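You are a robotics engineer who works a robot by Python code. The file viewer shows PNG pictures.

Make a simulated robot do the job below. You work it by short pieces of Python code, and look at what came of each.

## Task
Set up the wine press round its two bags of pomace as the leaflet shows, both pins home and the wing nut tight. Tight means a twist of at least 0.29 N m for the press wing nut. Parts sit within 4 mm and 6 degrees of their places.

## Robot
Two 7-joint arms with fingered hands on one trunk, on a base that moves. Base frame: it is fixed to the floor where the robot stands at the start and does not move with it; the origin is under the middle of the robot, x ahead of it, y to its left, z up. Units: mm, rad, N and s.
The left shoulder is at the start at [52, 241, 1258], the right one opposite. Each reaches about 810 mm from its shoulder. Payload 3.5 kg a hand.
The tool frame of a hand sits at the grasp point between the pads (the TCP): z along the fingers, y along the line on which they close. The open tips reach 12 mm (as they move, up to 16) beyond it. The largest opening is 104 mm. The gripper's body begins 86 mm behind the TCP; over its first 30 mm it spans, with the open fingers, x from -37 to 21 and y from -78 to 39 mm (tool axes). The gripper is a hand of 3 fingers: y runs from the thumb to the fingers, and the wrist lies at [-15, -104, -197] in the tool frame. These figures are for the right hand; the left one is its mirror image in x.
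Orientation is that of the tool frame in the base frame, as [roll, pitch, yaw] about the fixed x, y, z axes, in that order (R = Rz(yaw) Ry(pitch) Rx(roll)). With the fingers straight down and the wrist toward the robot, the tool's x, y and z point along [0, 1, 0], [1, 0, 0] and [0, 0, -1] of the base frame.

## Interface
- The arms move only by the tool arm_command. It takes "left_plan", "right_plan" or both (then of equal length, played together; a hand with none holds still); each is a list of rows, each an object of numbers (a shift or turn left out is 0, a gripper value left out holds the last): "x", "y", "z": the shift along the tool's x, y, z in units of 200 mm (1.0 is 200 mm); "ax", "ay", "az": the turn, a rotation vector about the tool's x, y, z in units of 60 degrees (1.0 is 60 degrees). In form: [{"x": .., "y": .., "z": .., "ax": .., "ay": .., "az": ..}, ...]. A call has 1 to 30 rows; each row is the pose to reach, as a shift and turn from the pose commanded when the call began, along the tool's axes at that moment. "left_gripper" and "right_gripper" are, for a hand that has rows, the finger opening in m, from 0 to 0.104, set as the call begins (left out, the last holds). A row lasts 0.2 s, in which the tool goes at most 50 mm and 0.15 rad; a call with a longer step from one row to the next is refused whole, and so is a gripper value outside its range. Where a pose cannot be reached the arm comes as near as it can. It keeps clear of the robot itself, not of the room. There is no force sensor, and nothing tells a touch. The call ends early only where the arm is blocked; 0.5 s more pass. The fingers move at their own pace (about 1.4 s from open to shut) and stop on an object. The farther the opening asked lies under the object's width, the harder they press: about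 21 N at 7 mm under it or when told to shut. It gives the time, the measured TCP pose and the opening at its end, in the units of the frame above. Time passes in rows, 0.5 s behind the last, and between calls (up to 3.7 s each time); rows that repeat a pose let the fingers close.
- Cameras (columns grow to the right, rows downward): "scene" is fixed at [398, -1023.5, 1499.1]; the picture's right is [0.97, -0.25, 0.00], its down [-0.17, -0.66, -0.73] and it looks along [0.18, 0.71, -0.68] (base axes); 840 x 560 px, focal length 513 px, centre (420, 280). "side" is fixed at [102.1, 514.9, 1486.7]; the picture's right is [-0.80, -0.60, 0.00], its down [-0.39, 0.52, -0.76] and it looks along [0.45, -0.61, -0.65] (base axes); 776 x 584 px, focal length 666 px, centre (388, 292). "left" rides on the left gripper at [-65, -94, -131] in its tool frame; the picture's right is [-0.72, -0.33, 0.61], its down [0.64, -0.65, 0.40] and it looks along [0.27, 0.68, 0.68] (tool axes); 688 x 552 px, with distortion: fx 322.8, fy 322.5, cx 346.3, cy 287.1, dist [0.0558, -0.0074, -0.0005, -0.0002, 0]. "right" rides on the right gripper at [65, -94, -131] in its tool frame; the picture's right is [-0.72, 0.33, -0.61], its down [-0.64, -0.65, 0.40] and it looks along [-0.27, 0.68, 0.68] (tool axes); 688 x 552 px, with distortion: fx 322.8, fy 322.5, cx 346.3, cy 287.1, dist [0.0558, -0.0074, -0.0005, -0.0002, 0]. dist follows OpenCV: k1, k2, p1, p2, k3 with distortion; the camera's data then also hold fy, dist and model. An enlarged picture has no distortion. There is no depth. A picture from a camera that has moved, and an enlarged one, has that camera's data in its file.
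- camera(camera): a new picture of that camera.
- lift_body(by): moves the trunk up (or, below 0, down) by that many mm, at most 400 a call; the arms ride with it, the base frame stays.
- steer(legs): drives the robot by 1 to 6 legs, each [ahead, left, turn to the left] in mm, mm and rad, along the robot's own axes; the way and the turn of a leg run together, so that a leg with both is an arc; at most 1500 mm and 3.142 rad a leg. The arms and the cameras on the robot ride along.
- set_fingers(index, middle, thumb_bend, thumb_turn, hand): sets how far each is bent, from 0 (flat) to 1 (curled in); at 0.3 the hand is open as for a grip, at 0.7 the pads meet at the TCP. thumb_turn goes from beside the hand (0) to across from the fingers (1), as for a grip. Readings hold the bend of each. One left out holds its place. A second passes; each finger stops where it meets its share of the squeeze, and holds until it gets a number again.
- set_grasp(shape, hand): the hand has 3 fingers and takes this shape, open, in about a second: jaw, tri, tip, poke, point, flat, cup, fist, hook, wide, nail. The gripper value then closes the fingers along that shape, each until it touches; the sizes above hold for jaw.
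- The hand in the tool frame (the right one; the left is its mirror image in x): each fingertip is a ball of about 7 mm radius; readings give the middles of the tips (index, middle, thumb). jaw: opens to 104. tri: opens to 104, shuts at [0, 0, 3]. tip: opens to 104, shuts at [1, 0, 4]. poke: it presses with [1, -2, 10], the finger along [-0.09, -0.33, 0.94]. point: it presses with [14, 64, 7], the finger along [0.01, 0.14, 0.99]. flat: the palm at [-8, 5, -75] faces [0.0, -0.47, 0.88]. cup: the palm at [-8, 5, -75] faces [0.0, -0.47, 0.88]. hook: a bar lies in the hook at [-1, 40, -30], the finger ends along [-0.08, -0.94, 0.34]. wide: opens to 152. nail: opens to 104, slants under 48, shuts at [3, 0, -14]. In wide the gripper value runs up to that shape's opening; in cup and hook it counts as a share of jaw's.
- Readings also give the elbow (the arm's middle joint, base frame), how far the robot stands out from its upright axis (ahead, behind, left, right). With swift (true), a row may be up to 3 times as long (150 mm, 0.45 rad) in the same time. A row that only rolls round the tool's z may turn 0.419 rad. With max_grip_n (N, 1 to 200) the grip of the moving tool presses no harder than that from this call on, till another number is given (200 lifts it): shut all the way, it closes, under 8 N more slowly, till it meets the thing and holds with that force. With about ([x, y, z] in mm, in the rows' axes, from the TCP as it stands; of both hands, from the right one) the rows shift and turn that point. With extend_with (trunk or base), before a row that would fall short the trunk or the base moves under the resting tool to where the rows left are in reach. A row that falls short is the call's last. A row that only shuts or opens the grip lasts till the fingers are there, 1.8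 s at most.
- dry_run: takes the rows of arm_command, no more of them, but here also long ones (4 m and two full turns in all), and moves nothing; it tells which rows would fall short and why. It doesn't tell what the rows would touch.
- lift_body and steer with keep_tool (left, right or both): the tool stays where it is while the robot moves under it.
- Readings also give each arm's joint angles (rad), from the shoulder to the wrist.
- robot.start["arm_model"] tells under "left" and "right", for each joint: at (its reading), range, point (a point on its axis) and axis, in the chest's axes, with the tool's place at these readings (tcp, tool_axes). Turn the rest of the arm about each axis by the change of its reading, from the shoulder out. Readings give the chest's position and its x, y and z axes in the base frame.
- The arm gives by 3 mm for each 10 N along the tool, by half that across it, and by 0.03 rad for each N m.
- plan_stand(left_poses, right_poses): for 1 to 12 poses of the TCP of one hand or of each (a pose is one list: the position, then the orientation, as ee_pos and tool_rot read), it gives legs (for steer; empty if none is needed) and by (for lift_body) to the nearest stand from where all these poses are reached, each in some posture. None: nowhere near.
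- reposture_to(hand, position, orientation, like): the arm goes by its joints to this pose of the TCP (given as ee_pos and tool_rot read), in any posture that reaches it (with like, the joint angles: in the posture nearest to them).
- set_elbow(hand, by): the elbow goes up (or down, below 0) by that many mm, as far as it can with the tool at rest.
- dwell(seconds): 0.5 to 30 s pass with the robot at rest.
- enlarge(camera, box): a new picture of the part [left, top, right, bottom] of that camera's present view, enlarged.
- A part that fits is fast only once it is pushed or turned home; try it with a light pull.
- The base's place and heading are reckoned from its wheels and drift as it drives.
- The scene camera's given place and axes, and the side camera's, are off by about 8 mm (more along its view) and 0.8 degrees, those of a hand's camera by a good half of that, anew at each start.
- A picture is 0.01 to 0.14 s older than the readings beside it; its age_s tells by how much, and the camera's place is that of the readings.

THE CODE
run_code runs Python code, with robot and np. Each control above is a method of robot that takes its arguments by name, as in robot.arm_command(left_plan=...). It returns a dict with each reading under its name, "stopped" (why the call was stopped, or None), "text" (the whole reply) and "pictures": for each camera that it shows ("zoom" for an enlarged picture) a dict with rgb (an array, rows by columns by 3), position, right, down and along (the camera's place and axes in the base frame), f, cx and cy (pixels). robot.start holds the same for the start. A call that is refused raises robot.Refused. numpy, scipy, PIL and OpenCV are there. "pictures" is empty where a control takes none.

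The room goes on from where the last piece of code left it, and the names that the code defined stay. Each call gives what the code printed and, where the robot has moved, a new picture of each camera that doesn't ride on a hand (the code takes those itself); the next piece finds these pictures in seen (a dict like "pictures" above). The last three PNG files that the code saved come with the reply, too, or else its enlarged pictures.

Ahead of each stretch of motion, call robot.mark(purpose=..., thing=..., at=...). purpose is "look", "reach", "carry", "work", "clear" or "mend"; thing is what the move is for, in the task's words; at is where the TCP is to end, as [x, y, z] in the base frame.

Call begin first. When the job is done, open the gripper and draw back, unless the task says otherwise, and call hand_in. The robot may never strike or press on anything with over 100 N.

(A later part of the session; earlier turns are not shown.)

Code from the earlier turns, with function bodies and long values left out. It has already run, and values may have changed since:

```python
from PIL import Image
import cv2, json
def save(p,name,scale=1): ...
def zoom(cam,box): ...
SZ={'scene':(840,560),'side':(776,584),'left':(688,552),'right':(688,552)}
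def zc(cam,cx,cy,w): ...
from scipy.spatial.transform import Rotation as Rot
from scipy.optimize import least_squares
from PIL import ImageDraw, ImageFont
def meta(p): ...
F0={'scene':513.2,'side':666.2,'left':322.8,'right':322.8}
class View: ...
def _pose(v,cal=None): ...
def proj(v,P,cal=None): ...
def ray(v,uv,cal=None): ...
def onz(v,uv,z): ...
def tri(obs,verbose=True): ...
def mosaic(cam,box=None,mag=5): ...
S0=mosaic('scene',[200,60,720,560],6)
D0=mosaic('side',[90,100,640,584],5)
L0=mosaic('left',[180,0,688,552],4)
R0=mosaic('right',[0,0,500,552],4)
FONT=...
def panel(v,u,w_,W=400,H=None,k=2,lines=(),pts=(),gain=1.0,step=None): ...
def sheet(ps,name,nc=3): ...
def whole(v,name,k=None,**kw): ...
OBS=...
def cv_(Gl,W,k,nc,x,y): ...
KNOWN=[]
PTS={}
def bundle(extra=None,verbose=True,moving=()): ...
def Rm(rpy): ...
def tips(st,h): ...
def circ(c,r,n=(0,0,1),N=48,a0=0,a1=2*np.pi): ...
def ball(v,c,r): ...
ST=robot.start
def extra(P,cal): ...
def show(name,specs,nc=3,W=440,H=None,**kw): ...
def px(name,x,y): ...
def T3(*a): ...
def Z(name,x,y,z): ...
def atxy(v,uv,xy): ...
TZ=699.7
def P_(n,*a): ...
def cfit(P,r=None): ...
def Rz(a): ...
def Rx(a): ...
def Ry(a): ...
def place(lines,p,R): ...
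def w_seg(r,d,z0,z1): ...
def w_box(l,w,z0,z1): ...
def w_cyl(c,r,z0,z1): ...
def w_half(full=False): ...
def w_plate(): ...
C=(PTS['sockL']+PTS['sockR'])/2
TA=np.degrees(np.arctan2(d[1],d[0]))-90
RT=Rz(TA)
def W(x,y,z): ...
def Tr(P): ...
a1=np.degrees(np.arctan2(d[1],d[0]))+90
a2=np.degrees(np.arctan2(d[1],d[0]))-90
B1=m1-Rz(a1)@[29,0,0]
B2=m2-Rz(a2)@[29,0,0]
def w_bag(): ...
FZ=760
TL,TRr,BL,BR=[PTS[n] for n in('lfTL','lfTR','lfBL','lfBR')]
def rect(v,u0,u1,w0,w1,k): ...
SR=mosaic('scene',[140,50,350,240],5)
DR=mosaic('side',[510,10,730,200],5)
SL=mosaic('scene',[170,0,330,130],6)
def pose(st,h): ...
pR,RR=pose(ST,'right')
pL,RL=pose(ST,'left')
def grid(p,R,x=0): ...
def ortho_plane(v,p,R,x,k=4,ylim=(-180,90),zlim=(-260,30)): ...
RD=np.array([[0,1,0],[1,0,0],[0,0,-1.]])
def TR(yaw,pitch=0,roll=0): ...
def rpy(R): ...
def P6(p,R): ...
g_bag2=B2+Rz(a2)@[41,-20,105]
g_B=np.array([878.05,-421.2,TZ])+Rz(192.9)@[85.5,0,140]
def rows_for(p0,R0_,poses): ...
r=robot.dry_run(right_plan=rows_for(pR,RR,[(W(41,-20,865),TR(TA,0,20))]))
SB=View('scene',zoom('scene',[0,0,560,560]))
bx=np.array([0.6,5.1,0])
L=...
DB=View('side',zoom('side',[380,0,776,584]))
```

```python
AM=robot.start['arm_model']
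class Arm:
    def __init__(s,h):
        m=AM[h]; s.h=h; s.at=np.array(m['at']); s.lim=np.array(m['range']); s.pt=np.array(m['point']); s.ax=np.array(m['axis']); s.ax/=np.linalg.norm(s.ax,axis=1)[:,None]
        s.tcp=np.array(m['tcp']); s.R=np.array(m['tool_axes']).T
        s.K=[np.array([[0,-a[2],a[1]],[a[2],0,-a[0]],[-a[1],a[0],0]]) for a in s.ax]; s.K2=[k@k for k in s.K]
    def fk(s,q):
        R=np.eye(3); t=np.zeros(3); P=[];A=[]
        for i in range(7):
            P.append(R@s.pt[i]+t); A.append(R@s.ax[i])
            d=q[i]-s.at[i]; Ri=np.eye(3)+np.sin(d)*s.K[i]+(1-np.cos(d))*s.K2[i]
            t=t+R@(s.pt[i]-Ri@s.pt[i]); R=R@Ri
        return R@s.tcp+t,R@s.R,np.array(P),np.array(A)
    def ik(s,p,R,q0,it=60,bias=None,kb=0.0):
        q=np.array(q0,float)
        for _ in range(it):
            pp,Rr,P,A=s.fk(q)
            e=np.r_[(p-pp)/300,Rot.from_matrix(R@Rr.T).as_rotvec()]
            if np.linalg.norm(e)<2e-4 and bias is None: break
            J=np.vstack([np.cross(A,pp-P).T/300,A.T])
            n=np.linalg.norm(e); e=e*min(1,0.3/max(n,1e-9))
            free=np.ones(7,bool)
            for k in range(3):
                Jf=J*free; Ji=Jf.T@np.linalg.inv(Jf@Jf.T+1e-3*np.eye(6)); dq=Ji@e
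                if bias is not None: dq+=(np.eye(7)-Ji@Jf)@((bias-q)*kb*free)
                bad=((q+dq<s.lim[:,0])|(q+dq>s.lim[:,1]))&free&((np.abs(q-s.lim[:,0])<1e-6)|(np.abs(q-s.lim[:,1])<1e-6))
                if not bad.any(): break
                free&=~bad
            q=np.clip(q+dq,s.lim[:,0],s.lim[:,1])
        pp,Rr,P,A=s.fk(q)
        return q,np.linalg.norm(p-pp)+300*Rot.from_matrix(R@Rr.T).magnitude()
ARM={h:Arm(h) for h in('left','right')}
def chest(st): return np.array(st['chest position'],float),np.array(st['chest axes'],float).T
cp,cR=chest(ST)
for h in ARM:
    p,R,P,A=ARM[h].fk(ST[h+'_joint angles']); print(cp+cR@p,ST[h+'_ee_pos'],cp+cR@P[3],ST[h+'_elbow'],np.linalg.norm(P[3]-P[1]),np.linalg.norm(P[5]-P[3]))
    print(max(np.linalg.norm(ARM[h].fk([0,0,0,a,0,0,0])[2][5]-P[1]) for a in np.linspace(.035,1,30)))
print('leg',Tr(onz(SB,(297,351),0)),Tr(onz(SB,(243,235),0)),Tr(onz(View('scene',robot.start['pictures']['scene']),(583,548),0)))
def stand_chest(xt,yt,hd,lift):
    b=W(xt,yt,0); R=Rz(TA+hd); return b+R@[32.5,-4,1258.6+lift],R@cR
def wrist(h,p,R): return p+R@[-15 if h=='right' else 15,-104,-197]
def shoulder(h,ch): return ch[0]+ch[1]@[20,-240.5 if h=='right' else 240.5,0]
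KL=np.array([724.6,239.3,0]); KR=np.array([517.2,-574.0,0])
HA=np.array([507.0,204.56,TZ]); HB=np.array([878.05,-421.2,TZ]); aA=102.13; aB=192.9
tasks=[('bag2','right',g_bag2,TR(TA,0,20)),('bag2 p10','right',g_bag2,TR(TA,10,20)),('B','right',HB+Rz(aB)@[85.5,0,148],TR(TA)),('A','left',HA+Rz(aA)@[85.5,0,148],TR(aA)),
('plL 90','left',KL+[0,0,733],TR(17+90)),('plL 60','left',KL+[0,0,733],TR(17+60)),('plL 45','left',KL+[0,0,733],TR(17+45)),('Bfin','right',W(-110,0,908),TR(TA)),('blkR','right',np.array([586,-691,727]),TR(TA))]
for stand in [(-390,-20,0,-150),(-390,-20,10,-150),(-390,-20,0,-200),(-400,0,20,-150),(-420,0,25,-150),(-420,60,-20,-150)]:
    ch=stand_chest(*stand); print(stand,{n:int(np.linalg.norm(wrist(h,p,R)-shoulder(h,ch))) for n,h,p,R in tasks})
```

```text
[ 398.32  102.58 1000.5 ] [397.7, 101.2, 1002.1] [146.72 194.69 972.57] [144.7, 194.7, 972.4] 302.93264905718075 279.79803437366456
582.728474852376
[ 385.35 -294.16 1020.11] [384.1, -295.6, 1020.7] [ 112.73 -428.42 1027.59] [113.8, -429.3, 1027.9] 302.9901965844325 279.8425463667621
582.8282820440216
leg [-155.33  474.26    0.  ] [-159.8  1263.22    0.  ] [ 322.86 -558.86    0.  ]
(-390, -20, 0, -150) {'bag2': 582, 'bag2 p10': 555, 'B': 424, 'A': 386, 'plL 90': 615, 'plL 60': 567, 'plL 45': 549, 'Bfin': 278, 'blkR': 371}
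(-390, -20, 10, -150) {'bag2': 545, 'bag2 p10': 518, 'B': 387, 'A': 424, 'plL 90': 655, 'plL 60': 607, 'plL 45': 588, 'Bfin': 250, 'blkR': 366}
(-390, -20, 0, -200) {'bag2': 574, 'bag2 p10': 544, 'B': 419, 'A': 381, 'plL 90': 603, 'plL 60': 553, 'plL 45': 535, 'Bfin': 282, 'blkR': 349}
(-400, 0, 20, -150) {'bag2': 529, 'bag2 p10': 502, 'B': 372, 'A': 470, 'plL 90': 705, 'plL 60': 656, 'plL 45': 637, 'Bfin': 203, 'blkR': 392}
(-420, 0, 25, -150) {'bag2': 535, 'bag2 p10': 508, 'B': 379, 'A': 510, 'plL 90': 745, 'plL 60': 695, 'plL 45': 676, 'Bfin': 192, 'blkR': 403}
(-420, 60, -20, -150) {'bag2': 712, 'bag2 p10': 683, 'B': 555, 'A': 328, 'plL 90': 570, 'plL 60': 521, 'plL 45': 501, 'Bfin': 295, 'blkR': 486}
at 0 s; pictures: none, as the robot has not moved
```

```python
from scipy.spatial import cKDTree
from scipy.spatial.transform import Slerp
from scipy.interpolate import PchipInterpolator
def dens(lines,step=4):
    out=[]
    for l in lines:
        l=np.asarray(l[0] if isinstance(l,tuple) else l,float)
        for a,b in zip(l[:-1],l[1:]):
            n=max(1,int(np.ceil(np.linalg.norm(b-a)/step))); out.append(a+(b-a)*np.arange(n+1)[:,None]/n)
    return np.vstack(out)
def c_seg(r,d,z0,z1):
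    a=np.arccos(d/r); c=circ([0,0,0],r,N=32,a0=-a,a1=a); c=np.vstack([c,c[:1]])
    L=[c+[0,0,z] for z in np.linspace(z0,z1,max(2,int((z1-z0)/5)))]
    L+=[np.array([[x,-np.sqrt(r*r-x*x),z1],[x,np.sqrt(r*r-x*x),z1]]) for x in np.arange(d,r,5)]
    return dens(L)
def c_cyl(c,r,z0,z1): return dens([circ([c[0],c[1],z],r,N=max(12,int(r))) for z in np.linspace(z0,z1,max(2,int((z1-z0)/3)))]+[circ([c[0],c[1],z1],rr,N=16) for rr in np.arange(r%5,r,5)])
def c_box(l,w,z0,z1): return dens([w_box(l,w,z,z)[0] for z in np.linspace(z0,z1,max(2,int((z1-z0)/5)))]+[np.array([[-l/2,y,z1],[l/2,y,z1]]) for y in np.linspace(-w/2,w/2,max(2,int(w/5)))])
def c_half():
    L=[c_box(11,23,0,159.7)@Rz(a).T+Rz(a)@[85.5,0,0] for a in range(-80,81,20)]
    for y,zs in ((104,(45,135)),(-104,(35,125))):
        for z in zs: L.append(c_cyl([0,y],8.5,z-9,z))
    return np.vstack(L)
SHAPE={'bag':c_seg(70,13,0,124),'half':c_half(),'plate':np.vstack([c_seg(75.3,10,0,20),c_cyl([40,0],7,20,38)]),'block':c_box(116.5,29,0,35),
 'disc':np.vstack([c_cyl([0,0],52,0,7),c_cyl([0,0],21,7,27)]),'pin':np.vstack([c_cyl([0,0],3,0,160),c_cyl([0,0],9,160,184)]),
 'nut':np.vstack([c_cyl([0,0],20,0,32),c_box(176,14,14,30)])}
OBJ={'bag1':['bag',B1,Rz(a1)],'bag2':['bag',B2,Rz(a2)],'halfA':['half',HA,Rz(aA)],'halfB':['half',HB,Rz(aB)],
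 'plateR':['plate',np.array([477.66,-575.54,TZ]),Rz(1.85)],'plateL':['plate',np.array([685.9,227.7,TZ]),Rz(17.0)],
 'blockR':['block',np.array([585.95,-691.4,TZ]),Rz(12.5)],'blockL':['block',np.array([439.6,20.3,TZ]),Rz(1.9)],
 'disc':['disc',np.array([668.65,-505.95,TZ]),np.eye(3)],'nut':['nut',np.array([551.07,156.94,TZ]),Rz(2)],
 'pin1':['pin',np.array([681,-319,703]),np.eye(3)],'pin2':['pin',np.array([687,-369,703]),np.eye(3)]}
FIX={'spindle':c_cyl(C,9,760,994),'tray':np.vstack([dens([circ(W(0,0,z),r) for z,r in((772,129),(772,137),(764,128),(764,140),(752,140))]),c_box(40,40,755,768)@RT.T+W(-158,0,0)]),
 'sock':np.vstack([c_cyl(W(0,104,0),9,760,770),c_cyl(W(0,-104,0),9,760,770)]),
 'leaflet':dens([np.array([TL+(BL-TL)*t,TRr+(BR-TRr)*t]) for t in np.linspace(0,1,50)],6),
 'holder':c_box(40,90,TZ,760)@RT.T+[684.6,-346.5,0],'airlock':c_cyl(PTS['candle'],22,700,810)}
def clouds(skip=()):
    D={n:c for n,c in FIX.items() if n not in skip}
    for n,(k,p,R) in OBJ.items():
        if n not in skip: D[n]=SHAPE[k]@R.T+p
    return D
def hand_caps(h,w):
    t=np.clip(1-w/104,0,1); f=lambda a,b:np.array(a,float)*(1-t)+np.array(b,float)*t
    dz=np.array([0,0,14*t*(1-t)])
    ix=[np.array([10,29,-78.]),f([13,50,-36],[12,31,-31]),f([9,57,-13],[9,20,-9])+dz*.6,f([6,59,3],[6,7,4])+dz]
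    md=[np.array([-14,31,-80.]),f([-13,62,-41],[-13,41,-32]),f([-12,64,-12],[-12,22,-8])+dz*.6,f([-11,59,4],[-11,7,4])+dz]
    th=[np.array([7,-26,-84.]),f([4,-41,-55],[4,-26,-53]),f([1,-52,-22],[1,-20,-18])+dz*.6,f([0,-60,2],[0,-8,3])+dz]
    Cc=[('idx',ix[0],ix[1],9),('idx',ix[1],ix[2],8.5),('tip',ix[2],ix[3],7.2),('mid',md[0],md[1],9),('mid',md[1],md[2],8.5),('tip',md[2],md[3],7.2),
        ('thb',th[0],(th[0]+th[1])/2,16),('thb',th[0],th[1],12),('thb',th[1],th[2],9),('tip',th[2],th[3],7.5)]
    for x in (-14,9): Cc+=[('palm',[x,20,-84],[x,-45,-118],15),('palm',[x-3,-45,-103],[x-3,-55,-115],14)]
    Cc+=[('flange',[-15,-66,-148],[-15,-80,-166],35),('cam',[67,-101,-138],[72,-112,-149],17),('cam',[20,-80,-145],[67,-101,-138],8)]
    m=np.array([1 if h=='right' else -1,1,1])
    return [(n,np.array(a)*m,np.array(b)*m,r) for n,a,b,r in Cc]
def arm_caps(h,q,ch):
    p,R,P,A=ARM[h].fk(q); P=ch[0]+P@ch[1].T; A=A@ch[1].T
    return [('upper',P[1],P[3],52),('elbow',P[3]-A[3]*25,P[3]+A[3]*25,55),('fore',P[3],P[5],43),('wrist',P[5]-A[5]*18,P[5]+A[5]*18,42)]
def segd(X,a,b):
    d=b-a; t=np.clip((X-a)@d/max(d@d,1e-9),0,1); return np.linalg.norm(X-a-t[:,None]*d,axis=1)
def clear_caps(caps,D,out,tag=None,lim=40):
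    for n,a,b,r in caps:
        for o,X in D.items():
            lo,hi=BB.setdefault(id(X),(X.min(0),X.max(0),X))[:2]
            if np.any(np.minimum(a,b)-r-lim>hi) or np.any(np.maximum(a,b)+r+lim<lo): continue
            dd=segd(X,a,b).min()-r
            if dd<out.get((n,o),(lim,))[0]: out[(n,o)]=(round(float(dd),1),tag)
        for pt in (a,b):
            t=Tr(pt); dd=np.hypot(max(0,-199-t[0]),max(0,t[2]-700))-r
            if dd<out.get((n,'table'),(lim,))[0]: out[(n,'table')]=(round(float(dd),1),tag)
def smooth(way,v=45,wv=0.14,ease=True,rc=25,n=None):
    """way: [(p,R),...] first = present. Rounded corners, eased ends. Returns poses per row."""
    Pp=np.array([w[0] for w in way],float); Rs=Rot.from_matrix([w[1] for w in way])
    L=np.array([max(np.linalg.norm(Pp[i+1]-Pp[i])/v,(Rs[i].inv()*Rs[i+1]).magnitude()/wv,1e-4) for i in range(len(way)-1)])
    s=np.r_[0,np.cumsum(L)]; M=800; u=np.linspace(0,s[-1],M)
    X=np.stack([np.interp(u,s,Pp[:,k]) for k in range(3)],1); Q=Slerp(s,Rs)(u).as_quat()
    for i in range(1,M):
        if Q[i]@Q[i-1]<0: Q[i]=-Q[i]
    Y=np.hstack([X,Q]); kk=int(min(rc/v/(s[-1]/M),M//3))
    if len(way)>2 and kk>0:
        E=np.vstack([2*Y[0]-Y[kk:0:-1],Y,2*Y[-1]-Y[-2:-kk-2:-1]]); ker=np.ones(2*kk+1)/(2*kk+1)
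        Y=np.stack([np.convolve(E[:,k],ker,'valid') for k in range(7)],1)
    if n is None: n=int(np.ceil(s[-1]+(1.5 if ease else 0)))
    n=max(n,1); wts=np.ones(n)
    if ease and n>=4: wts[0]=.55; wts[-1]=.3; wts[-2]=.7
    elif ease and n>=2: wts[-1]=.55
    f=np.cumsum(wts)/wts.sum()*(M-1)
    Z_=np.stack([np.interp(f,np.arange(M),Y[:,k]) for k in range(7)],1)
    return [(z[:3],Rot.from_quat(z[3:]).as_matrix()) for z in Z_]
def sim(h,poses,q,ch,w=104,skip=(),held=None,lim=40,verbose=True,bias=None,kb=0):
    global BB; BB={}
    D=clouds(tuple(skip)+((held[0],) if held else ())); out={}; Q=[]; worst=0; el=[]
    trees={o:cKDTree(X) for o,X in D.items()} if held else {}
    ws=w if hasattr(w,'__len__') else [w]*len(poses)
    for i,(p,R) in enumerate(poses):
        caps=[(n,p+R@a,p+R@b,r) for n,a,b,r in hand_caps(h,ws[i])]
        if q is not None:
            q,e=ARM[h].ik(ch[1].T@(p-ch[0]),ch[1].T@R,q,it=25,bias=bias,kb=kb); worst=max(worst,e); Q.append(q)
            ac=arm_caps(h,q,ch); caps+=ac; el.append(ac[0][2])
            body=ch[0]+np.array([[0,y,z] for z in range(-550,50,25) for y in np.array([-1,0,1])*max(0,50+z/9)])@ch[1].T
            for n,a,b,r in caps[-7:]:
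                if n in('upper',): continue
                dd=segd(body,a,b).min()-r-105
                if dd<out.get((n,'body'),(lim,))[0]: out[(n,'body')]=(round(float(dd),1),i)
        clear_caps(caps,D,out,i,lim)
        if held:
            n,op,oR=held; X=(SHAPE[OBJ[n][0]][::3]@oR.T+op)@R.T+p
            for o,t in trees.items():
                dd=t.query(X,distance_upper_bound=lim)[0].min()
                if dd<out.get((n,o),(lim,))[0]: out[(n,o)]=(round(float(dd),1),i)
    if verbose:
        s_=f'{h} rows {len(poses)}'
        if Q:
            Qa=np.array(Q); mg=np.minimum(Qa-ARM[h].lim[:,0],ARM[h].lim[:,1]-Qa).min(0)
            s_+=f' ikerr {worst:.1f} q_end {Q[-1]} margin {mg} elbow_end(tray) {Tr(el[-1]).round()} maxdq {np.abs(np.diff(Qa,axis=0)).max() if len(Q)>1 else 0:.2f}'
        print(s_); print('   ',sorted([(v[0],k[0]+'-'+k[1],v[1]) for k,v in out.items()])[:9])
    return (Q[-1] if Q else None),out
# grasps in the bag's own frame (x: convex direction)
def bag_grasp(front,s,th=15,roll=18,depth=18,pitch=0):
    # front: fingers on the flat side, heading about -x ; back: thumb on the flat side, heading about +x
    sy=s if front else -s
    hd=180-th if front else th
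    u=Rz(hd)@[1,0,0]*(-1 if front else 1); a=np.array([13,sy,0.])
    t=-(a@u)+np.sqrt((a@u)**2-(a@a-70**2)); R=TR(hd,pitch,roll)
    c=a+u*t/2+[0,0,124-depth-4]
    return c-R@[-1,0,6.5],R,t
gF=bag_grasp(True,28); gK=bag_grasp(False,21,pitch=5); print(gF,gK)
def at(p,R,g): return (np.array(p)+R@g[0],R@g[1])
def up(P,z): return (P[0]+[0,0,z],P[1])
def inv(g): return (-g[1].T@g[0],g[1].T)
pk1=at(B1,Rz(a1),gF); pl1=at(W(0,0,760),Rz(TA+180),gF); pk2=at(B2,Rz(a2),gK); pl2=at(W(0,0,760),RT,gK)
for stand in [(-400,0,12,-120),(-400,0,12,-170),(-420,20,20,-120)]:
    ch=stand_chest(*stand); print('STAND',stand)
    q=np.array(ST['right_joint angles']); p,R,_,_=ARM['right'].fk(q); cur=(ch[0]+ch[1]@p,ch[1]@R); print(Tr(cur[0]))
    q,_=sim('right',smooth([cur,up(pk1,70),pk1]),q,ch,w=85,skip=('bag1',))
    mid=(W(-75,-130,pl1[0][2]+40),TR(-30,0,18))
    q,_=sim('right',smooth([pk1,up(pk1,95),mid,(pl1[0]+RT@[-10,-5,30],pl1[1]),pl1]),q,ch,w=55,held=('bag1',*inv(gF)))
    q,_=sim('right',smooth([pl1,(pl1[0]+RT@[0,-30,60],pl1[1]),(W(100,-200,960),pk2[1]),up(pk2,110),pk2]),q,ch,w=75,skip=('bag2','bag1'))
    q,_=sim('right',smooth([pk2,up(pk2,205),(W(90,-150,1015),pk2[1]),(pl2[0]+RT@[10,-10,40],pl2[1]),pl2]),q,ch,w=55,held=('bag2',*inv(gK)),skip=('bag1',))
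```

```text
(array([ 41.16,  21.55, 108.49]), array([[-0.25, -0.97, -0.08],
       [-0.92,  0.26, -0.3 ],
       [ 0.31,  0.  , -0.95]]), np.float64(57.73906237153943)) (array([ 41.1 , -14.56, 108.47]), array([[-0.25,  0.97,  0.  ],
       [ 0.92,  0.23,  0.32],
       [ 0.31,  0.08, -0.95]]), np.float64(58.76230907413655))
STAND (-400, 0, 12, -120)
[  38.54 -212.63  900.11]
right rows 19 ikerr 212.6 q_end [-0.22  0.91 -0.46  2.51  0.2  -2.01  3.  ] margin [0.93 0.92 0.53 0.   1.77 0.   0.  ] elbow_end(tray) [-285. -460.  942.] maxdq 0.58
    [(1.5, 'tip-pin1', 0), (8.5, 'tip-pin2', 1), (15.7, 'idx-pin1', 0), (16.1, 'mid-pin2', 2), (19.0, 'mid-pin1', 0), (28.6, 'idx-pin2', 3)]
right rows 17 ikerr 223.0 q_end [ 1.52  0.51 -1.86  2.51  0.6  -1.83  2.57] margin [1.03 0.8  0.7  0.   1.66 0.   0.  ] elbow_end(tray) [  -6. -293. 1090.] maxdq 0.63
    [(4.2, 'bag1-spindle', 16), (7.4, 'tip-spindle', 16), (9.0, 'idx-spindle', 16), (22.9, 'bag1-tray', 13), (27.1, 'palm-spindle', 16), (28.4, 'bag1-sock', 15), (29.1, 'mid-spindle', 16), (38.7, 'wrist-body', 12)]
right rows 16 ikerr 52.6 q_end [ 1.22  0.76 -1.18  0.6   1.92 -0.76 -0.44] margin [1.45 0.94 0.81 0.   0.94 0.13 0.51] elbow_end(tray) [ -44. -367. 1047.] maxdq 0.32
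    [(20.6, 'tip-spindle', 0), (22.1, 'idx-spindle', 0), (36.5, 'palm-spindle', 0)]
right rows 17 ikerr 0.1 q_end [ 1.32  0.88 -1.58  2.33  0.49 -1.2   1.7 ] margin [1.33 1.21 0.98 0.14 0.98 0.81 1.3 ] elbow_end(tray) [ -55. -395. 1065.] maxdq 0.29
    [(4.2, 'bag2-spindle', 16), (5.4, 'tip-spindle', 16), (8.2, 'bag2-leaflet', 5), (10.5, 'thb-spindle', 16), (18.2, 'bag2-pin1', 10), (24.4, 'palm-spindle', 16), (24.6, 'bag2-pin2', 9), (26.9, 'bag2-halfB', 0), (27.3, 'bag2-sock', 15)]
STAND (-400, 0, 12, -170)
[  38.54 -212.63  850.11]
right rows 19 ikerr 229.9 q_end [ 0.04  1.16 -0.39  2.51  0.71 -2.01  3.  ] margin [1.09 0.99 0.58 0.   1.47 0.   0.  ] elbow_end(tray) [-222. -490.  955.] maxdq 1.14
    [(-6.3, 'idx-pin1', 0), (-5.0, 'tip-pin1', 0), (0.3, 'mid-pin2', 1), (3.1, 'tip-pin2', 1), (6.6, 'mid-pin1', 0), (20.6, 'idx-pin2', 2)]
right rows 17 ikerr 232.2 q_end [ 2.35  0.17 -2.29  2.51  1.01 -1.22  3.  ] margin [0.   0.   0.   0.   0.15 0.   0.  ] elbow_end(tray) [ -52. -207. 1263.] maxdq 1.51
    [(4.2, 'bag1-spindle', 16), (7.4, 'tip-spindle', 16), (9.0, 'idx-spindle', 16), (22.9, 'bag1-tray', 13), (27.1, 'palm-spindle', 16), (28.4, 'bag1-sock', 15), (29.1, 'mid-spindle', 16), (38.4, 'fore-body', 12)]
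right rows 16 ikerr 50.6 q_end [ 1.62  0.84 -2.01  0.77  2.55 -0.61 -0.47] margin [0.19 0.5  0.   0.   0.32 1.03 0.  ] elbow_end(tray) [ -40. -386. 1066.] maxdq 0.43
    [(20.6, 'tip-spindle', 0), (22.1, 'idx-spindle', 0), (36.5, 'palm-spindle', 0)]
right rows 17 ikerr 0.1 q_end [ 2.18  0.68 -2.34  2.38  0.59 -0.91  2.21] margin [0.12 1.08 0.   0.13 0.35 1.1  0.79] elbow_end(tray) [ -42. -351. 1193.] maxdq 0.30
    [(4.2, 'bag2-spindle', 16), (5.4, 'tip-spindle', 16), (8.2, 'bag2-leaflet', 5), (10.5, 'thb-spindle', 16), (18.2, 'bag2-pin1', 10), (24.4, 'palm-spindle', 16), (24.6, 'bag2-pin2', 9), (26.9, 'bag2-halfB', 0), (27.3, 'bag2-sock', 15)]
STAND (-420, 20, 20, -120)
[  43.87 -129.52  900.11]
right rows 20 ikerr 189.1 q_end [-0.46  0.91 -0.15  2.51  0.27 -2.01  3.  ] margin [0.69 0.89 0.49 0.   1.78 0.   0.  ] elbow_end(tray) [-276. -439.  961.] maxdq 0.83
    [(25.1, 'tip-pin1', 3), (25.9, 'mid-pin1', 3), (39.3, 'idx-pin1', 4)]
right rows 17 ikerr 197.7 q_end [ 1.14  0.75 -1.5   2.51  0.45 -1.94  2.27] margin [0.56 0.97 0.66 0.   1.64 0.   0.  ] elbow_end(tray) [ -27. -293. 1019.] maxdq 1.20
    [(4.2, 'bag1-spindle', 16), (7.4, 'tip-spindle', 16), (9.0, 'idx-spindle', 16), (22.9, 'bag1-tray', 13), (27.1, 'palm-spindle', 16), (28.4, 'bag1-sock', 15), (29.1, 'mid-spindle', 16)]
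right rows 16 ikerr 87.4 q_end [ 0.96  0.8  -0.3   0.57  1.35 -0.99 -0.51] margin [1.41 0.63 1.25 0.   1.28 0.   0.84] elbow_end(tray) [ -43. -326. 1018.] maxdq 0.42
    [(20.6, 'tip-spindle', 0), (22.1, 'idx-spindle', 0), (36.5, 'palm-spindle', 0)]
right rows 17 ikerr 0.1 q_end [ 0.56  0.99 -0.74  2.42  0.49 -1.31  1.33] margin [1.25 1.07 1.82 0.07 1.47 0.66 1.67] elbow_end(tray) [-110. -385.  985.] maxdq 0.54
    [(4.2, 'bag2-spindle', 16), (5.4, 'tip-spindle', 16), (8.2, 'bag2-leaflet', 5), (10.5, 'thb-spindle', 16), (18.2, 'bag2-pin1', 10), (24.4, 'palm-spindle', 16), (24.6, 'bag2-pin2', 9), (26.9, 'bag2-halfB', 0), (27.3, 'bag2-sock', 15)]
at 0 s; pictures: none, as the robot has not moved
```

```python
for h in ARM:
    p,R,P,A=ARM[h].fk(np.zeros(7)); print(h,p,R.round(2).tolist()); print(P.round(1).tolist()); print(A.round(2).tolist())
r=robot.dry_run(right_plan=rows_for(pR,RR,[up(pk1,80),pk1,up(pk1,95),(W(-75,-130,pl1[0][2]+40),TR(-30,0,18)),pl1])); print(r['text'])
ch=chest(ST); q=np.array(ST['right_joint angles'])
q,_=sim('right',smooth([(pR,RR),up(pk1,70),pk1]),q,ch,w=85,skip=('bag1',))
mid=(W(-75,-130,pl1[0][2]+40),TR(-30,0,18))
q,_=sim('right',smooth([pk1,up(pk1,95),mid,(pl1[0]+RT@[-10,-5,30],pl1[1]),pl1]),q,ch,w=55,held=('bag1',*inv(gF)))
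```

```text
left [ -15.15  225.47 -800.32] [[0.0, 0.8, -0.6], [1.0, -0.0, 0.0], [0.0, -0.6, -0.8]]
[[20.0, 173.5, 0.0], [20.0, 240.5, 0.0], [20.0, 240.5, -90.5], [48.8, 240.5, -301.6], [20.1, 240.5, -390.6], [20.1, 240.5, -579.9], [20.1, 240.5, -634.9]]
[[0.0, -1.0, 0.0], [1.0, 0.0, 0.0], [-0.0, -0.0, 1.0], [-0.0, -1.0, -0.0], [-0.0, -0.0, 1.0], [-0.0, -1.0, -0.0], [-0.0, -0.0, 1.0]]
right [ -15.16 -225.49 -800.37] [[-0.0, 0.8, -0.6], [1.0, -0.0, -0.0], [-0.0, -0.6, -0.8]]
[[20.0, -173.5, 0.0], [20.0, -240.5, 0.0], [20.0, -240.5, -90.5], [48.7, -240.5, -301.6], [20.0, -240.5, -390.7], [20.1, -240.6, -580.0], [20.1, -240.6, -635.0]]
[[0.0, -1.0, 0.0], [-1.0, 0.0, 0.0], [-0.0, -0.0, -1.0], [-0.0, -1.0, 0.0], [0.0, -0.0, -1.0], [-0.0, -1.0, 0.0], [0.0, -0.0, -1.0]]
every row is in reach
right fingertips at the last pose, as now bent (base frame): [[571.0, -177.0, 867.0], [571.0, -192.0, 861.0], [453.0, -178.0, 866.0]]
right rows 16 ikerr 0.0 q_end [ 0.38  0.12 -0.06  1.43 -0.56 -1.57  1.84] margin [1.32 0.52 2.45 0.03 2.3  0.18 1.16] elbow_end(tray) [-397.  -35.  978.] maxdq 0.12
    []
right rows 17 ikerr 0.0 q_end [ 0.34  0.4  -0.33  1.79  0.44 -1.17  0.55] margin [1.38 0.52 2.23 0.54 2.3  0.2  1.21] elbow_end(tray) [-432. -104.  991.] maxdq 0.12
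    [(4.2, 'bag1-spindle', 16), (7.4, 'tip-spindle', 16), (9.0, 'idx-spindle', 16), (22.9, 'bag1-tray', 13), (27.1, 'palm-spindle', 16), (28.4, 'bag1-sock', 15), (29.1, 'mid-spindle', 16)]
at 0 s; pictures: scene, side
```

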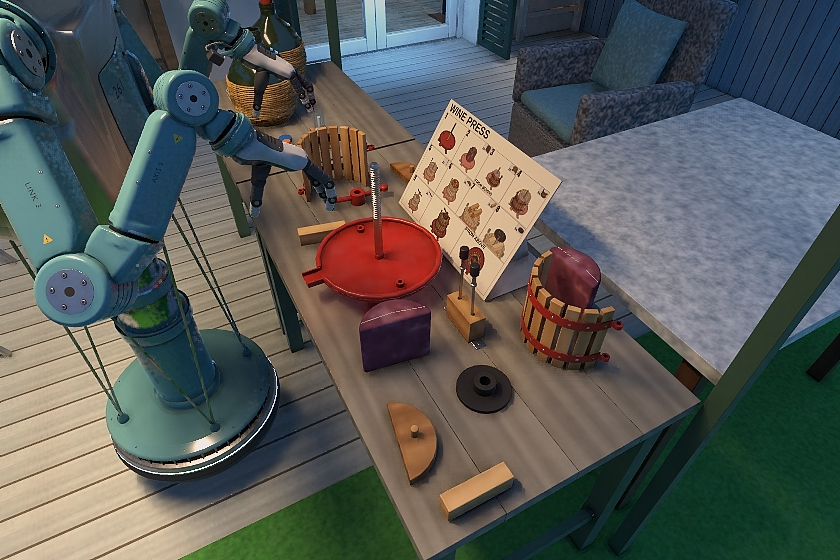

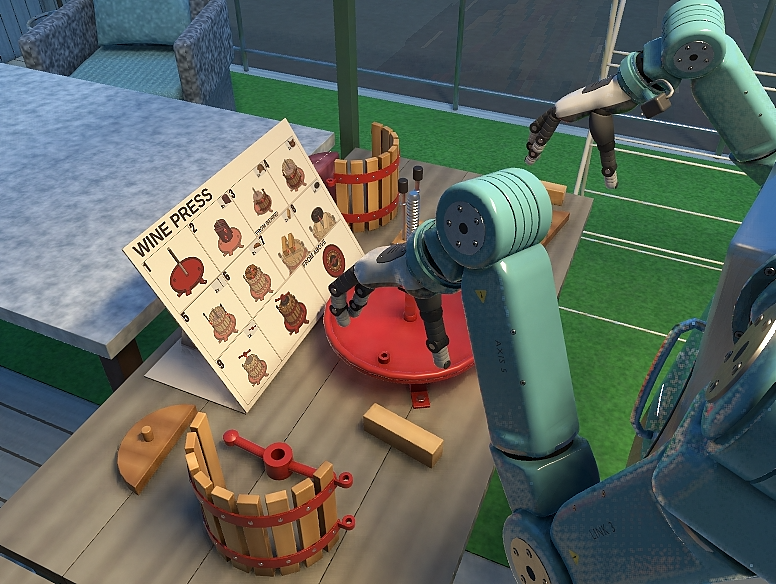

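```python
G_=[np.zeros(3),np.eye(3)]   # reported -> true
def tw(p,R): return (G_[1]@np.array(p)+G_[0],G_[1]@R)
def fw(p,R): return (G_[1].T@(np.array(p)-G_[0]),G_[1].T@R)
CMD={h:pose(ST,h) for h in ARM}; GW={'left':104,'right':104}
def cur(h): return tw(*CMD[h])
def meas(h): return tw(*pose(ST,h))
def CH(): return tw(*chest(ST))
def Qn(h): return np.array(ST[h+'_joint angles'])
def report(hs):
    if ST['stopped']: print('STOPPED',ST['stopped'])
    for h in hs:
        p,R=meas(h); c=cur(h)
        print(f"t={ST['time']} {h} at {p} tray {Tr(p)} err {p-c[0]} rot {np.degrees(Rot.from_matrix(R@c[1].T).as_rotvec())} w {ST[h+'_grip_width']} bend {ST[h+'_bend']}\n   tips {ST[h+'_fingertips']} q {Qn(h)} elbow(tray) {Tr(tw(ST[h+'_elbow'],np.eye(3))[0]).round()}")
def run(right=None,left=None,rg=None,lg=None,quiet=False,**kw):
    global ST
    a={}; n=max(len(x) for x in (right,left) if x is not None)
    for h,ps,g in (('right',right,rg),('left',left,lg)):
        if ps is None: continue
        ps=list(ps)+[ps[-1]]*(n-len(ps))
        a[h+'_plan']=rows_for(*CMD[h],[fw(*x) for x in ps])
        if g is not None: a[h+'_gripper']=g/1000; GW[h]=g
    r=robot.arm_command(**a,**kw); old=ST; ST=r
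    hs=[h for h,ps in (('right',right),('left',left)) if ps is not None]
    for h,ps in (('right',right),('left',left)):
        if ps is None: continue
        CMD[h]=fw(*ps[-1]) if not r['stopped'] else pose(r,h)
    if not quiet or r['stopped']: report(hs)
    dc=np.array(r['chest position'])-old['chest position']
    if np.linalg.norm(dc)>2: print('chest moved',dc)
    return r
def mark(purpose,thing,P): robot.mark(purpose=purpose,thing=thing,at=[round(float(x),1) for x in fw(P[0],P[1])[0]])
def hv(v):
    """hand-camera view into the true frame"""
    if v.cam in('left','right'): v.rep=(v.p0.copy(),v.R0.copy()); v.p0,v.R0=tw(v.p0,v.R0)
    return v
CAMOFF={}
for h,v in (('left',L0),('right',R0)):
    p,R=pose(robot.start,h); CAMOFF[h]=(R.T@(v.p0-p),R.T@v.R0)
class _V: pass
def native(cam,P):
    if cam in('scene','side'): v=View(cam,robot.start['pictures'][cam]); return proj(v,P),np.linalg.norm(P-v.p0)
    p,R=meas(cam); v=_V(); v.cam=cam; v.p0=p+R@CAMOFF[cam][0]; v.R0=R@CAMOFF[cam][1]; v.f=1; v.cx=v.cy=0
    x=proj(v,P); r2=x@x; x=x*(1+.0558*r2-.0074*r2*r2)
    if (P-v.p0)@v.R0[:,2]<0: x=x*1e3
    return x*322.8+[346.3,287.1],np.linalg.norm(P-v.p0)
def look(cam,P,mm=None):
    P=np.array(P,float); uv,dist=native(cam,P); W_,H_=SZ[cam]
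    if not(0<uv[0]<W_ and 0<uv[1]<H_): print('out of view',cam,uv)
    w=W_/6 if mm is None else min(W_,max(W_/6,mm*F0[cam]/dist*W_/H_))
    return hv(View(cam,zc(cam,uv[0],uv[1],w)))
def full(cam): return hv(View(cam,zoom(cam,[0,0,*SZ[cam]])))
hov=up(pk1,65)
mark('reach','near bag of pomace',pk1)
run(right=smooth([cur('right'),(hov[0]+[-15,10,35],hov[1]),hov],rc=40),rg=88)
print(ST['pictures'].keys())
V=full('right'); whole(V,'a.png',1.5,lines=place(w_bag(),B1,a1))
```

```text
t=3.5 right at [ 504.5 -382.1  872.5] tray [ -93.29 -215.59  872.5 ] err [ 1.07 -0.59 -0.69] rot [-0.39 -0.15 -0.21] w 87.9 bend [0.36, 0.36, 0.37, 0.98]
   tips [[5.1, 50.9, 4.0], [-11.1, 51.4, 3.5], [0.5, -52.6, 2.4]] q [ 0.43  0.18 -0.11  1.6  -0.51 -1.77  1.77] elbow(tray) [-393.  -51.  987.]
dict_keys([])
at 4 s; pictures: scene, side, a.png
```

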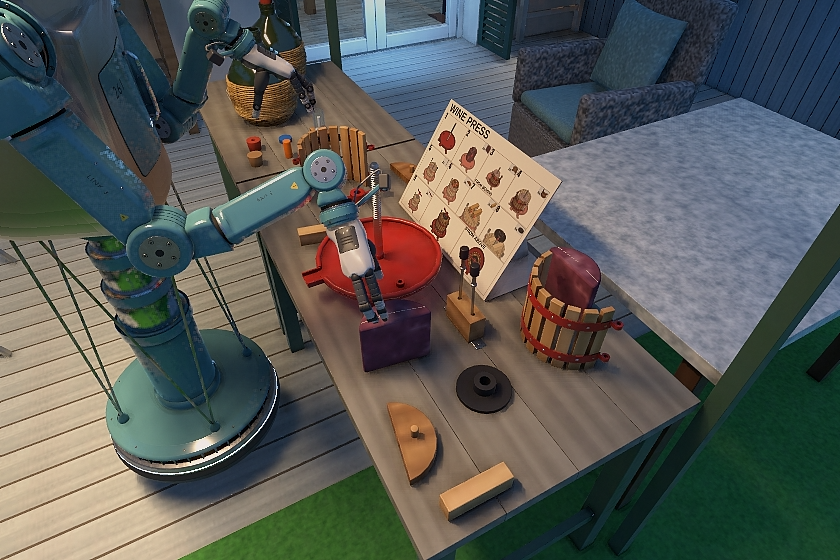

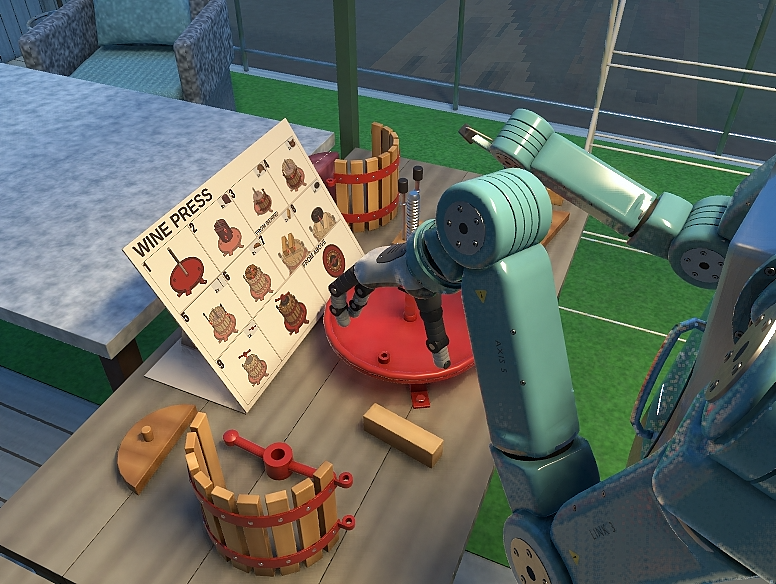

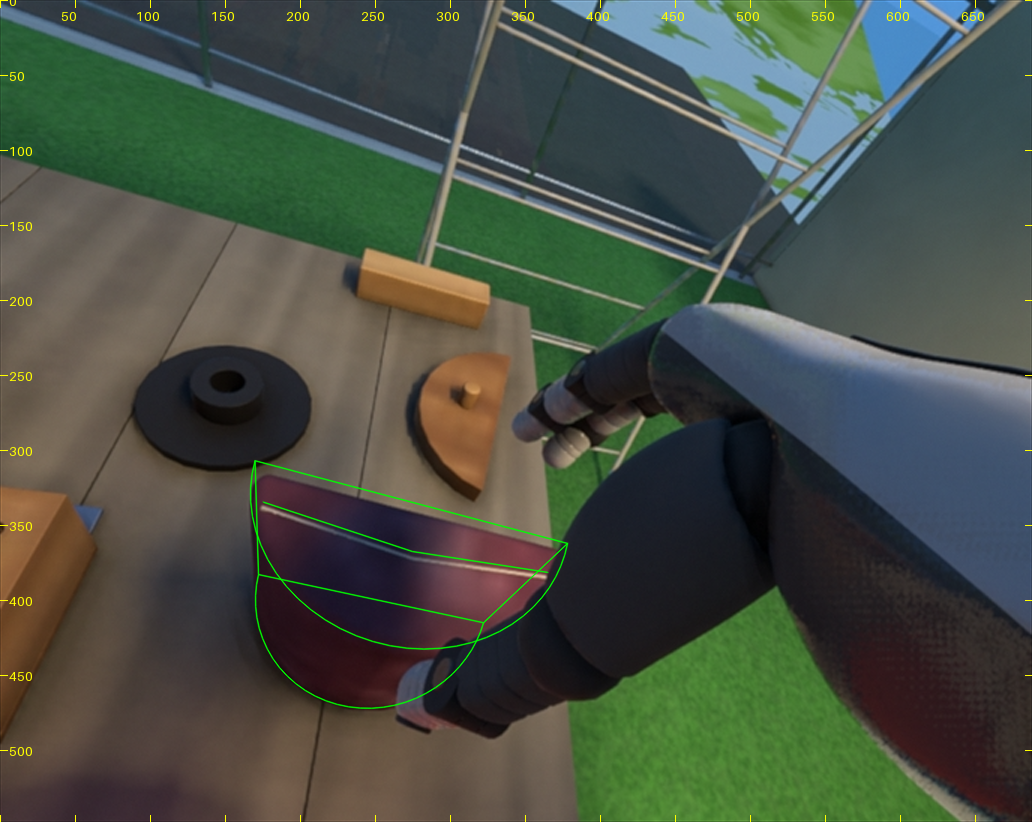

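```python
R1=hv(mosaic('right',[0,140,420,420],4))
CAND={'seam1a':PTS['seam1a'],'seam1b':PTS['seam1b'],'seam1m':np.array([525.91,-386.16,825.11]),'tabN':PTS['tabN'],'dischole':np.array([668.62,-505.8,726.9]),
 'blkR1':np.array([526.02,-689.8,734.6]),'blkR2':np.array([639.89,-664.91,734.6]),'holdc':np.array([677.11,-393.75,759.7]),'plRc':np.array([485.5,-500.92,719.6]),'knobR':np.array([517.2,-574,738.])}
show('a',[(R1,proj(R1,P),2.5,{'pts':[P]}) for P in CAND.values()],nc=5,W=270,gain=1.4)
show('b',[(S0,proj(S0,P),2.5,{'pts':[P]}) for P in CAND.values()],nc=5,W=270,gain=1.4)
S1=look('scene',meas('right')[0]+[0,0,50],190); D1=look('side',meas('right')[0]+[0,30,190],250)
def capl(v,h,w=None):
    p,R=meas(h); L=[]
    for n,a,b,r in hand_caps(h,w or ST[h+'_grip_width']):
        L+=[ball(v,p+R@a,r),ball(v,p+R@b,r),np.array([p+R@a,p+R@b])]
    return L
show('c',[(S1,meas('right')[0]+[0,0,50],4,{'lines':capl(S1,'right')}),(D1,meas('right')[0]+[0,30,190],3,{'lines':capl(D1,'right')})],W=680,H=760,gain=1.4)
```

```text
at 4 s; pictures: a.png, b.png, c.png
```

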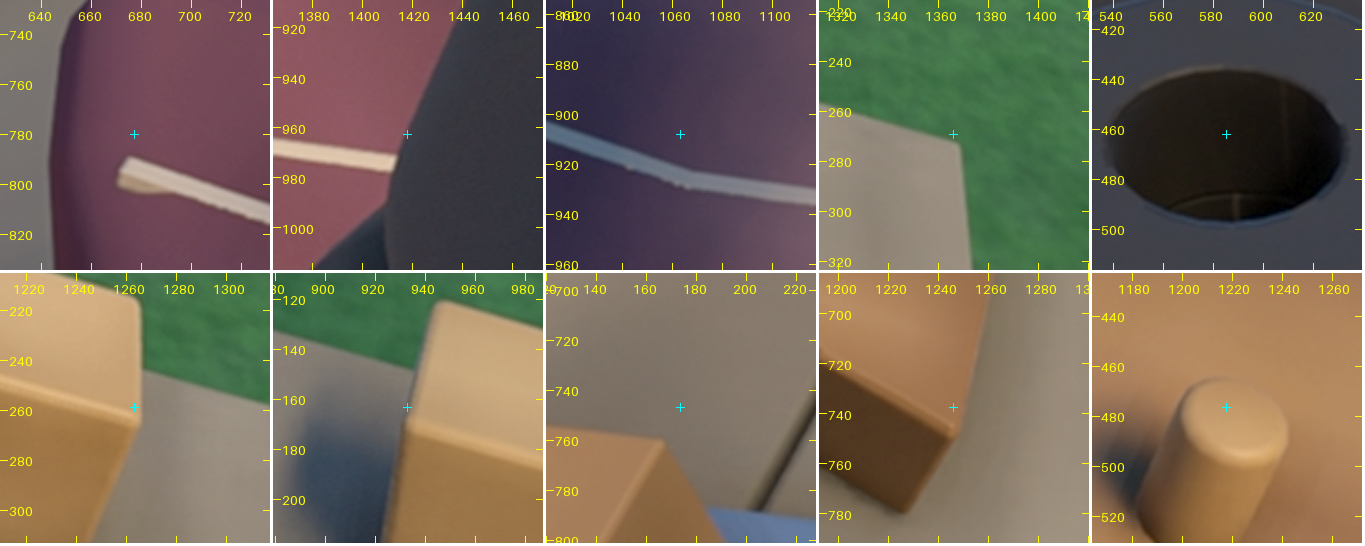

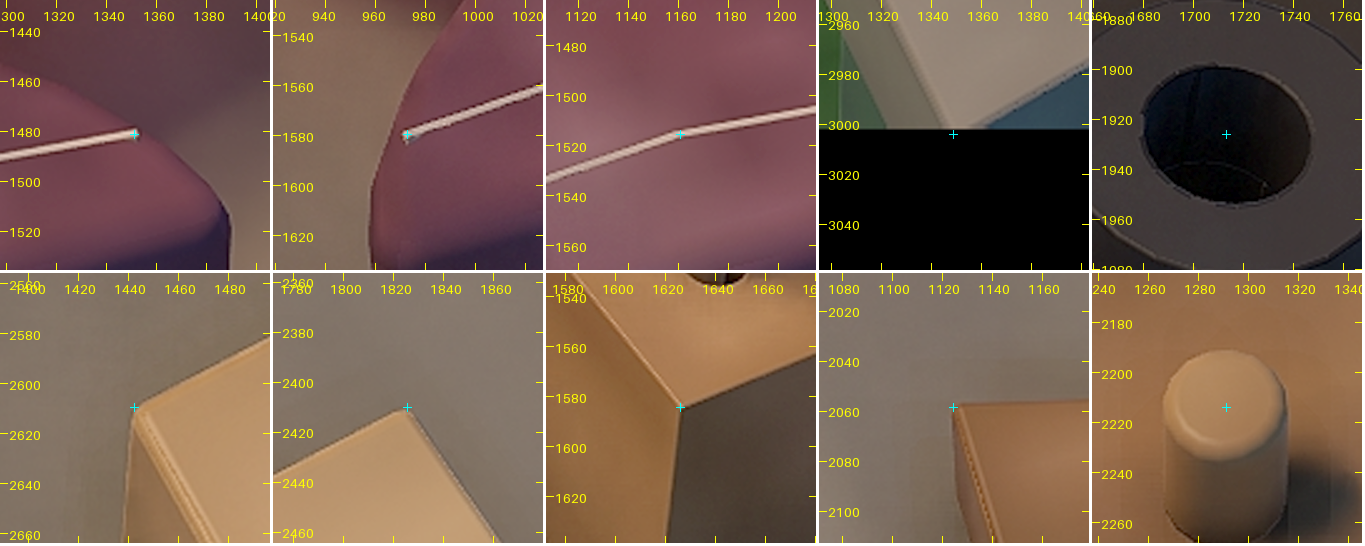

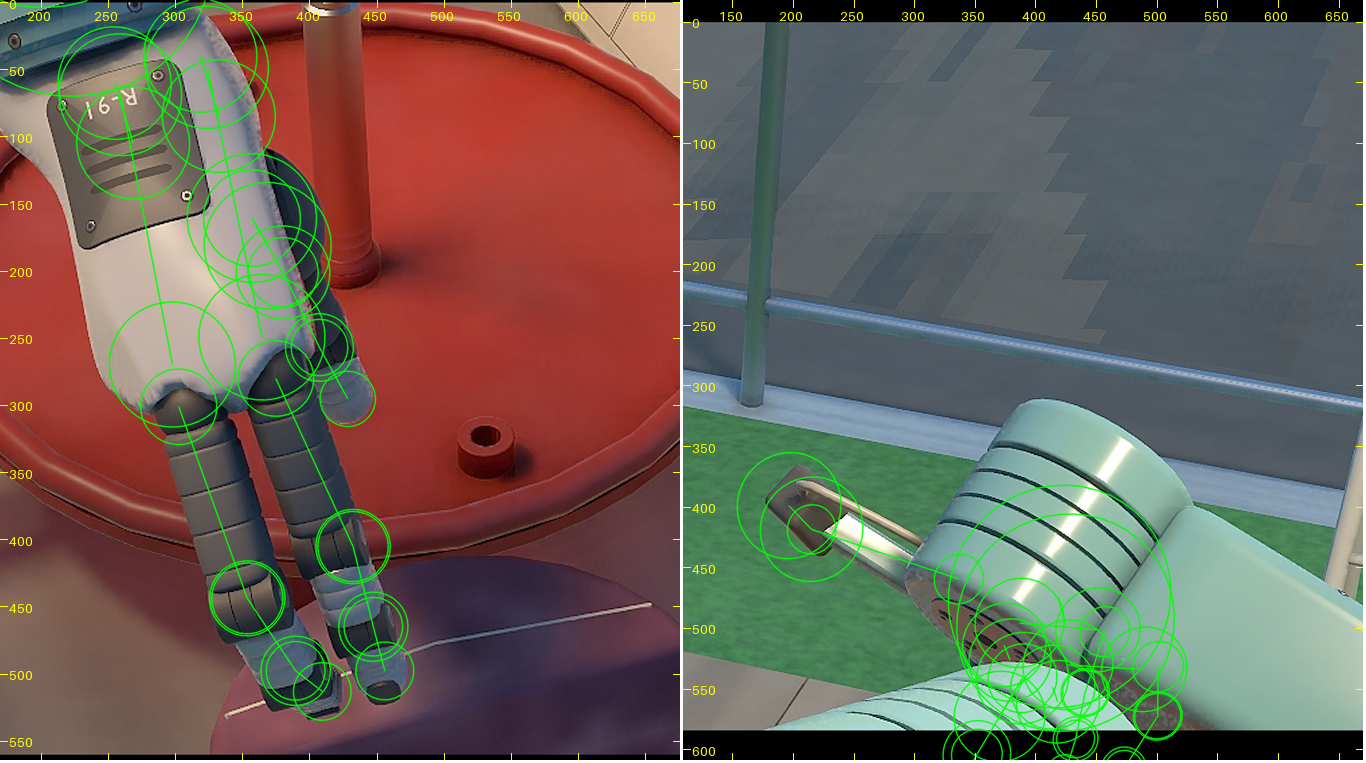

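```python
def add(n,name,x,y): v,uv=px(name,x,y); OBS.setdefault(n,{})[v]=uv
for n,x,y in [('seam1a',129,166),('seam1m',689,179),('tabN',960,144),('dischole',1227,145),('blkR1',139,421),('blkR2',406,426),('holdc',663,441),('plRc',955,434),('knobR',1234,421)]: add(n,'a',x,y)
for n,x,y in [('seam1m',680,134),('dischole',1227,134),('blkR1',138,410),('blkR2',406,410),('holdc',680,407),('plRc',955,407),('knobR',1226,404)]: add(n,'b',x,y)
old={n:P.copy() for n,P in PTS.items()}
for i in (9,10,12,13): KNOWN[i]=KNOWN[i][:3]+(2.5,)
bundle(extra,moving=[[R0],[L0],[R1]])
print({n:(PTS[n]-old[n]).round(1).tolist() for n in ('sockL','sockR','sptop','seam1a','seam2b','nut','tabN')})
```

```text
scene [ -2.68 -10.3    7.57] [-0.13  0.98  0.1 ] sd [1.52 1.18 1.88] [0.06 0.08 0.07]
side [ 2.45 -3.88  4.94] [0.39 0.03 0.06] sd [1.31 0.98 1.81] [0.06 0.08 0.07]
left [-5.42 -1.38 -6.19] [-0.06  0.33  0.19] sd [1.11 1.23 0.81] [0.17 0.14 0.11]
right [ 0.62 -1.92  5.66] [-0.08  0.51 -0.01] sd [0.56 0.58 0.64] [0.09 0.09 0.1 ]
sockL [524.37 -49.33 770.99] sd [0.52 0.57 0.74] [0.3, 0.1, 0.2, 0.3]
sockR [ 570.5  -251.77  770.97] sd [0.52 0.55 0.76] [0.2, 0.3, 0.3]
nut [550.72 156.74 732.97] sd [0.78 0.86 0.93] [0.3, 0.3, 0.4]
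lfBL [654.96 117.8  706.73] sd [0.86 0.88 0.95] [0.7, 0.6, 0.1, 0.1]
lfTL [800.6 151.2 966.1] sd [1.04 1.   0.72] [0.1, 0.3, 0.3]
lfTR [ 893.87 -257.84  966.13] sd [1.05 0.89 0.73] [0.1, 0.3, 0.1]
lfBR [ 748.25 -291.17  706.68] sd [0.89 0.78 0.97] [0.3, 0.2]
lugB_UL [ 853.76 -318.06  825.47] sd [1.31 1.   1.07] [0.1, 0.1]
seam1a [ 585.47 -384.99  825.15] sd [0.56 0.57 0.8 ] [0.7, 0.4, 0.3]
seam1b [ 466.58 -395.61  825.34] sd [0.51 0.57 0.78] [0.4, 0.4]
seam2a [ 899.87 -290.22  826.02] sd [1.17 0.96 0.98] [0.0, 0.0]
seam2b [ 926.24 -406.26  825.68] sd [1.2  1.04 0.96] [0.4, 0.5]
lugA_Ln [405.28 182.34 745.51] sd [0.73 0.85 0.88] [0.1, 0.4, 0.2]
lugA_Uf [608.25 226.08 825.19] sd [0.97 1.15 0.98] [0.2, 0.2]
bolt [461.16 -57.44 711.39] sd [0.7  0.75 1.36] [0.0, 0.0]
tabR [1045.78 -630.74  700.81] sd [1.62 1.39 1.26] [0.1, 0.1]
tabN [ 482.38 -758.67  700.81] sd [0.94 1.55 1.26] [0.3, 0.3, 0.1]
sptop [ 547.39 -150.57  994.05] sd [0.46 0.51 0.53] [0.2, 0.3, 0.2]
candle [497.95 512.82 787.08] sd [1.3  3.25 1.86] [0.3, 0.2]
seam1m [ 525.61 -384.34  825.4 ] sd [0.5  0.55 0.82] [0.4, 0.8]
dischole [ 668.22 -504.24  728.26] sd [0.8  0.81 1.03] [0.1, 0.1]
blkR1 [ 526.39 -687.62  734.79] sd [0.83 1.06 1.04] [0.5, 0.4]
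blkR2 [ 639.94 -662.26  734.06] sd [0.89 1.06 1.05] [0.4, 0.4]
holdc [ 676.86 -391.76  760.08] sd [0.77 0.65 1.  ] [0.1, 0.2]
plRc [ 485.85 -498.61  719.57] sd [0.63 0.72 1.01] [0.2, 0.2]
knobR [ 517.24 -571.88  739.21] sd [0.7  0.85 0.98] [0.1, 0.1]
pose err [-0.13 -0.    0.2 ] [-0.01 -0.01 -0.03]
pose err [0.   0.01 0.04] [-0.    0.01 -0.01]
pose err [ 0.04 -0.17 -0.2 ] [-0.    0.    0.02]
{'sockL': [-0.2, 0.3, 0.8], 'sockR': [-0.3, 1.0, 0.8], 'sptop': [-0.3, 0.6, 0.1], 'seam1a': [-0.0, 1.5, 0.6], 'seam2b': [-1.1, 1.6, 0.8], 'nut': [-0.4, -0.2, 0.9], 'tabN': [0.3, 2.7, 1.1]}
at 4 s; pictures: none, as the robot has not moved
```

```python
REF=dict(old)
def extra(P,cal):
    return [(P['sockL'][2]-P['sockR'][2])/.2,(P['tabR'][2]-P['tabN'][2])/.2,(P['lfBL'][2]-P['lfBR'][2])/.3,(P['lfTL'][2]-P['lfTR'][2])/.3,
      *(((P['sockL']+P['sockR'])/2-P['sptop'])[:2]/.2),(np.linalg.norm(P['lfTL']-P['lfTR'])-420)/.4,(np.linalg.norm(P['sockL']-P['sockR'])-208)/.3]
MOV=[[R0],[L0],[R1]]
bundle(extra,moving=MOV,verbose=False)
def rebase():
    global C,TA,RT,TZ,FZ,TL,TRr,BL,BR,REF,SPZ
    ns=[n for n in REF if n in PTS]; A=np.array([REF[n] for n in ns]); B=np.array([PTS[n] for n in ns]); m=A.mean(0)
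    so=least_squares(lambda x:((1+x[6])*(A-m)@Rot.from_rotvec(x[3:6]).as_matrix().T+m+x[:3]-B).ravel(),np.zeros(7)); x=so.x
    f=lambda P:(1+x[6])*(np.array(P)-m)@Rot.from_rotvec(x[3:6]).as_matrix().T+m+x[:3]
    print('rebase',x[:3],np.degrees(x[3:6]),x[6]*1e3,np.abs(so.fun).max())
    for o in OBJ.values(): o[1]=f(o[1])
    for n in FIX: FIX[n]=f(FIX[n])
    C=(PTS['sockL']+PTS['sockR']+PTS['sptop'])/3; C[2]=0
    d=PTS['sockL']-PTS['sockR']; TA=np.degrees(np.arctan2(d[1],d[0]))-90; RT=Rz(TA)
    TZ=(PTS['tabN'][2]+PTS['tabR'][2])/2; FZ=(PTS['sockL'][2]+PTS['sockR'][2])/2-10.1; SPZ=PTS['sptop'][2]
    TL,TRr,BL,BR=[PTS[n] for n in('lfTL','lfTR','lfBL','lfBR')]
    REF={n:P.copy() for n,P in PTS.items()}; print(C,TA,TZ,FZ,SPZ)
rebase()
def w_bag(): return w_seg(70,13,0,124)+[np.array([[29.2,-59.7,124.8],[34.5,0,124.8],[29.2,59.7,124.8]])]
pk1=at(*OBJ['bag1'][1:],gF); print(pk1[0])
run(right=smooth([cur('right'),pk1],v=30))
run(right=[pk1]*3,rg=0)
S1=look('scene',meas('right')[0],190); V=full('right')
show('a',[(S1,meas('right')[0],4,{'lines':place(w_bag(),*OBJ['bag1'][1:])}),(V,(344,276),1.0,{'lines':place(w_bag(),*OBJ['bag1'][1:])})],W=690,H=700,gain=1.4)
```

```text
rebase [-0.24  0.81  0.46] [-0.01 -0.02  0.03] -1.8918164157636816 0.33712689675871843
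[ 547.56 -150.5     0.  ] 12.836387432349625 700.4305003630733 760.6229543581588 994.0076768298204
[ 503.59 -380.23  808.83]
t=4.8 right at [ 503.1 -379.   808.4] tray [ -94.11 -212.91  808.4 ] err [-0.49  1.23 -0.43] rot [-0.35 -0.22 -0.14] w 87.9 bend [0.36, 0.36, 0.37, 0.98]
   tips [[5.1, 50.9, 4.0], [-11.1, 51.4, 3.5], [0.5, -52.6, 2.4]] q [ 0.4   0.21 -0.19  1.42 -0.46 -1.62  1.94] elbow(tray) [-400.  -59.  983.]
t=6.8 right at [ 503.2 -378.9  808.7] tray [ -93.99 -212.84  808.7 ] err [-0.39  1.33 -0.13] rot [-0.28 -0.17 -0.  ] w 52.9 bend [0.49, 0.46, 0.52, 1.0]
   tips [[6.5, 34.2, 4.3], [-11.1, 38.8, 4.1], [-1.5, -31.3, 3.2]] q [ 0.4   0.21 -0.19  1.42 -0.46 -1.62  1.94] elbow(tray) [-400.  -59.  983.]
at 7 s; pictures: scene, side, a.png
```

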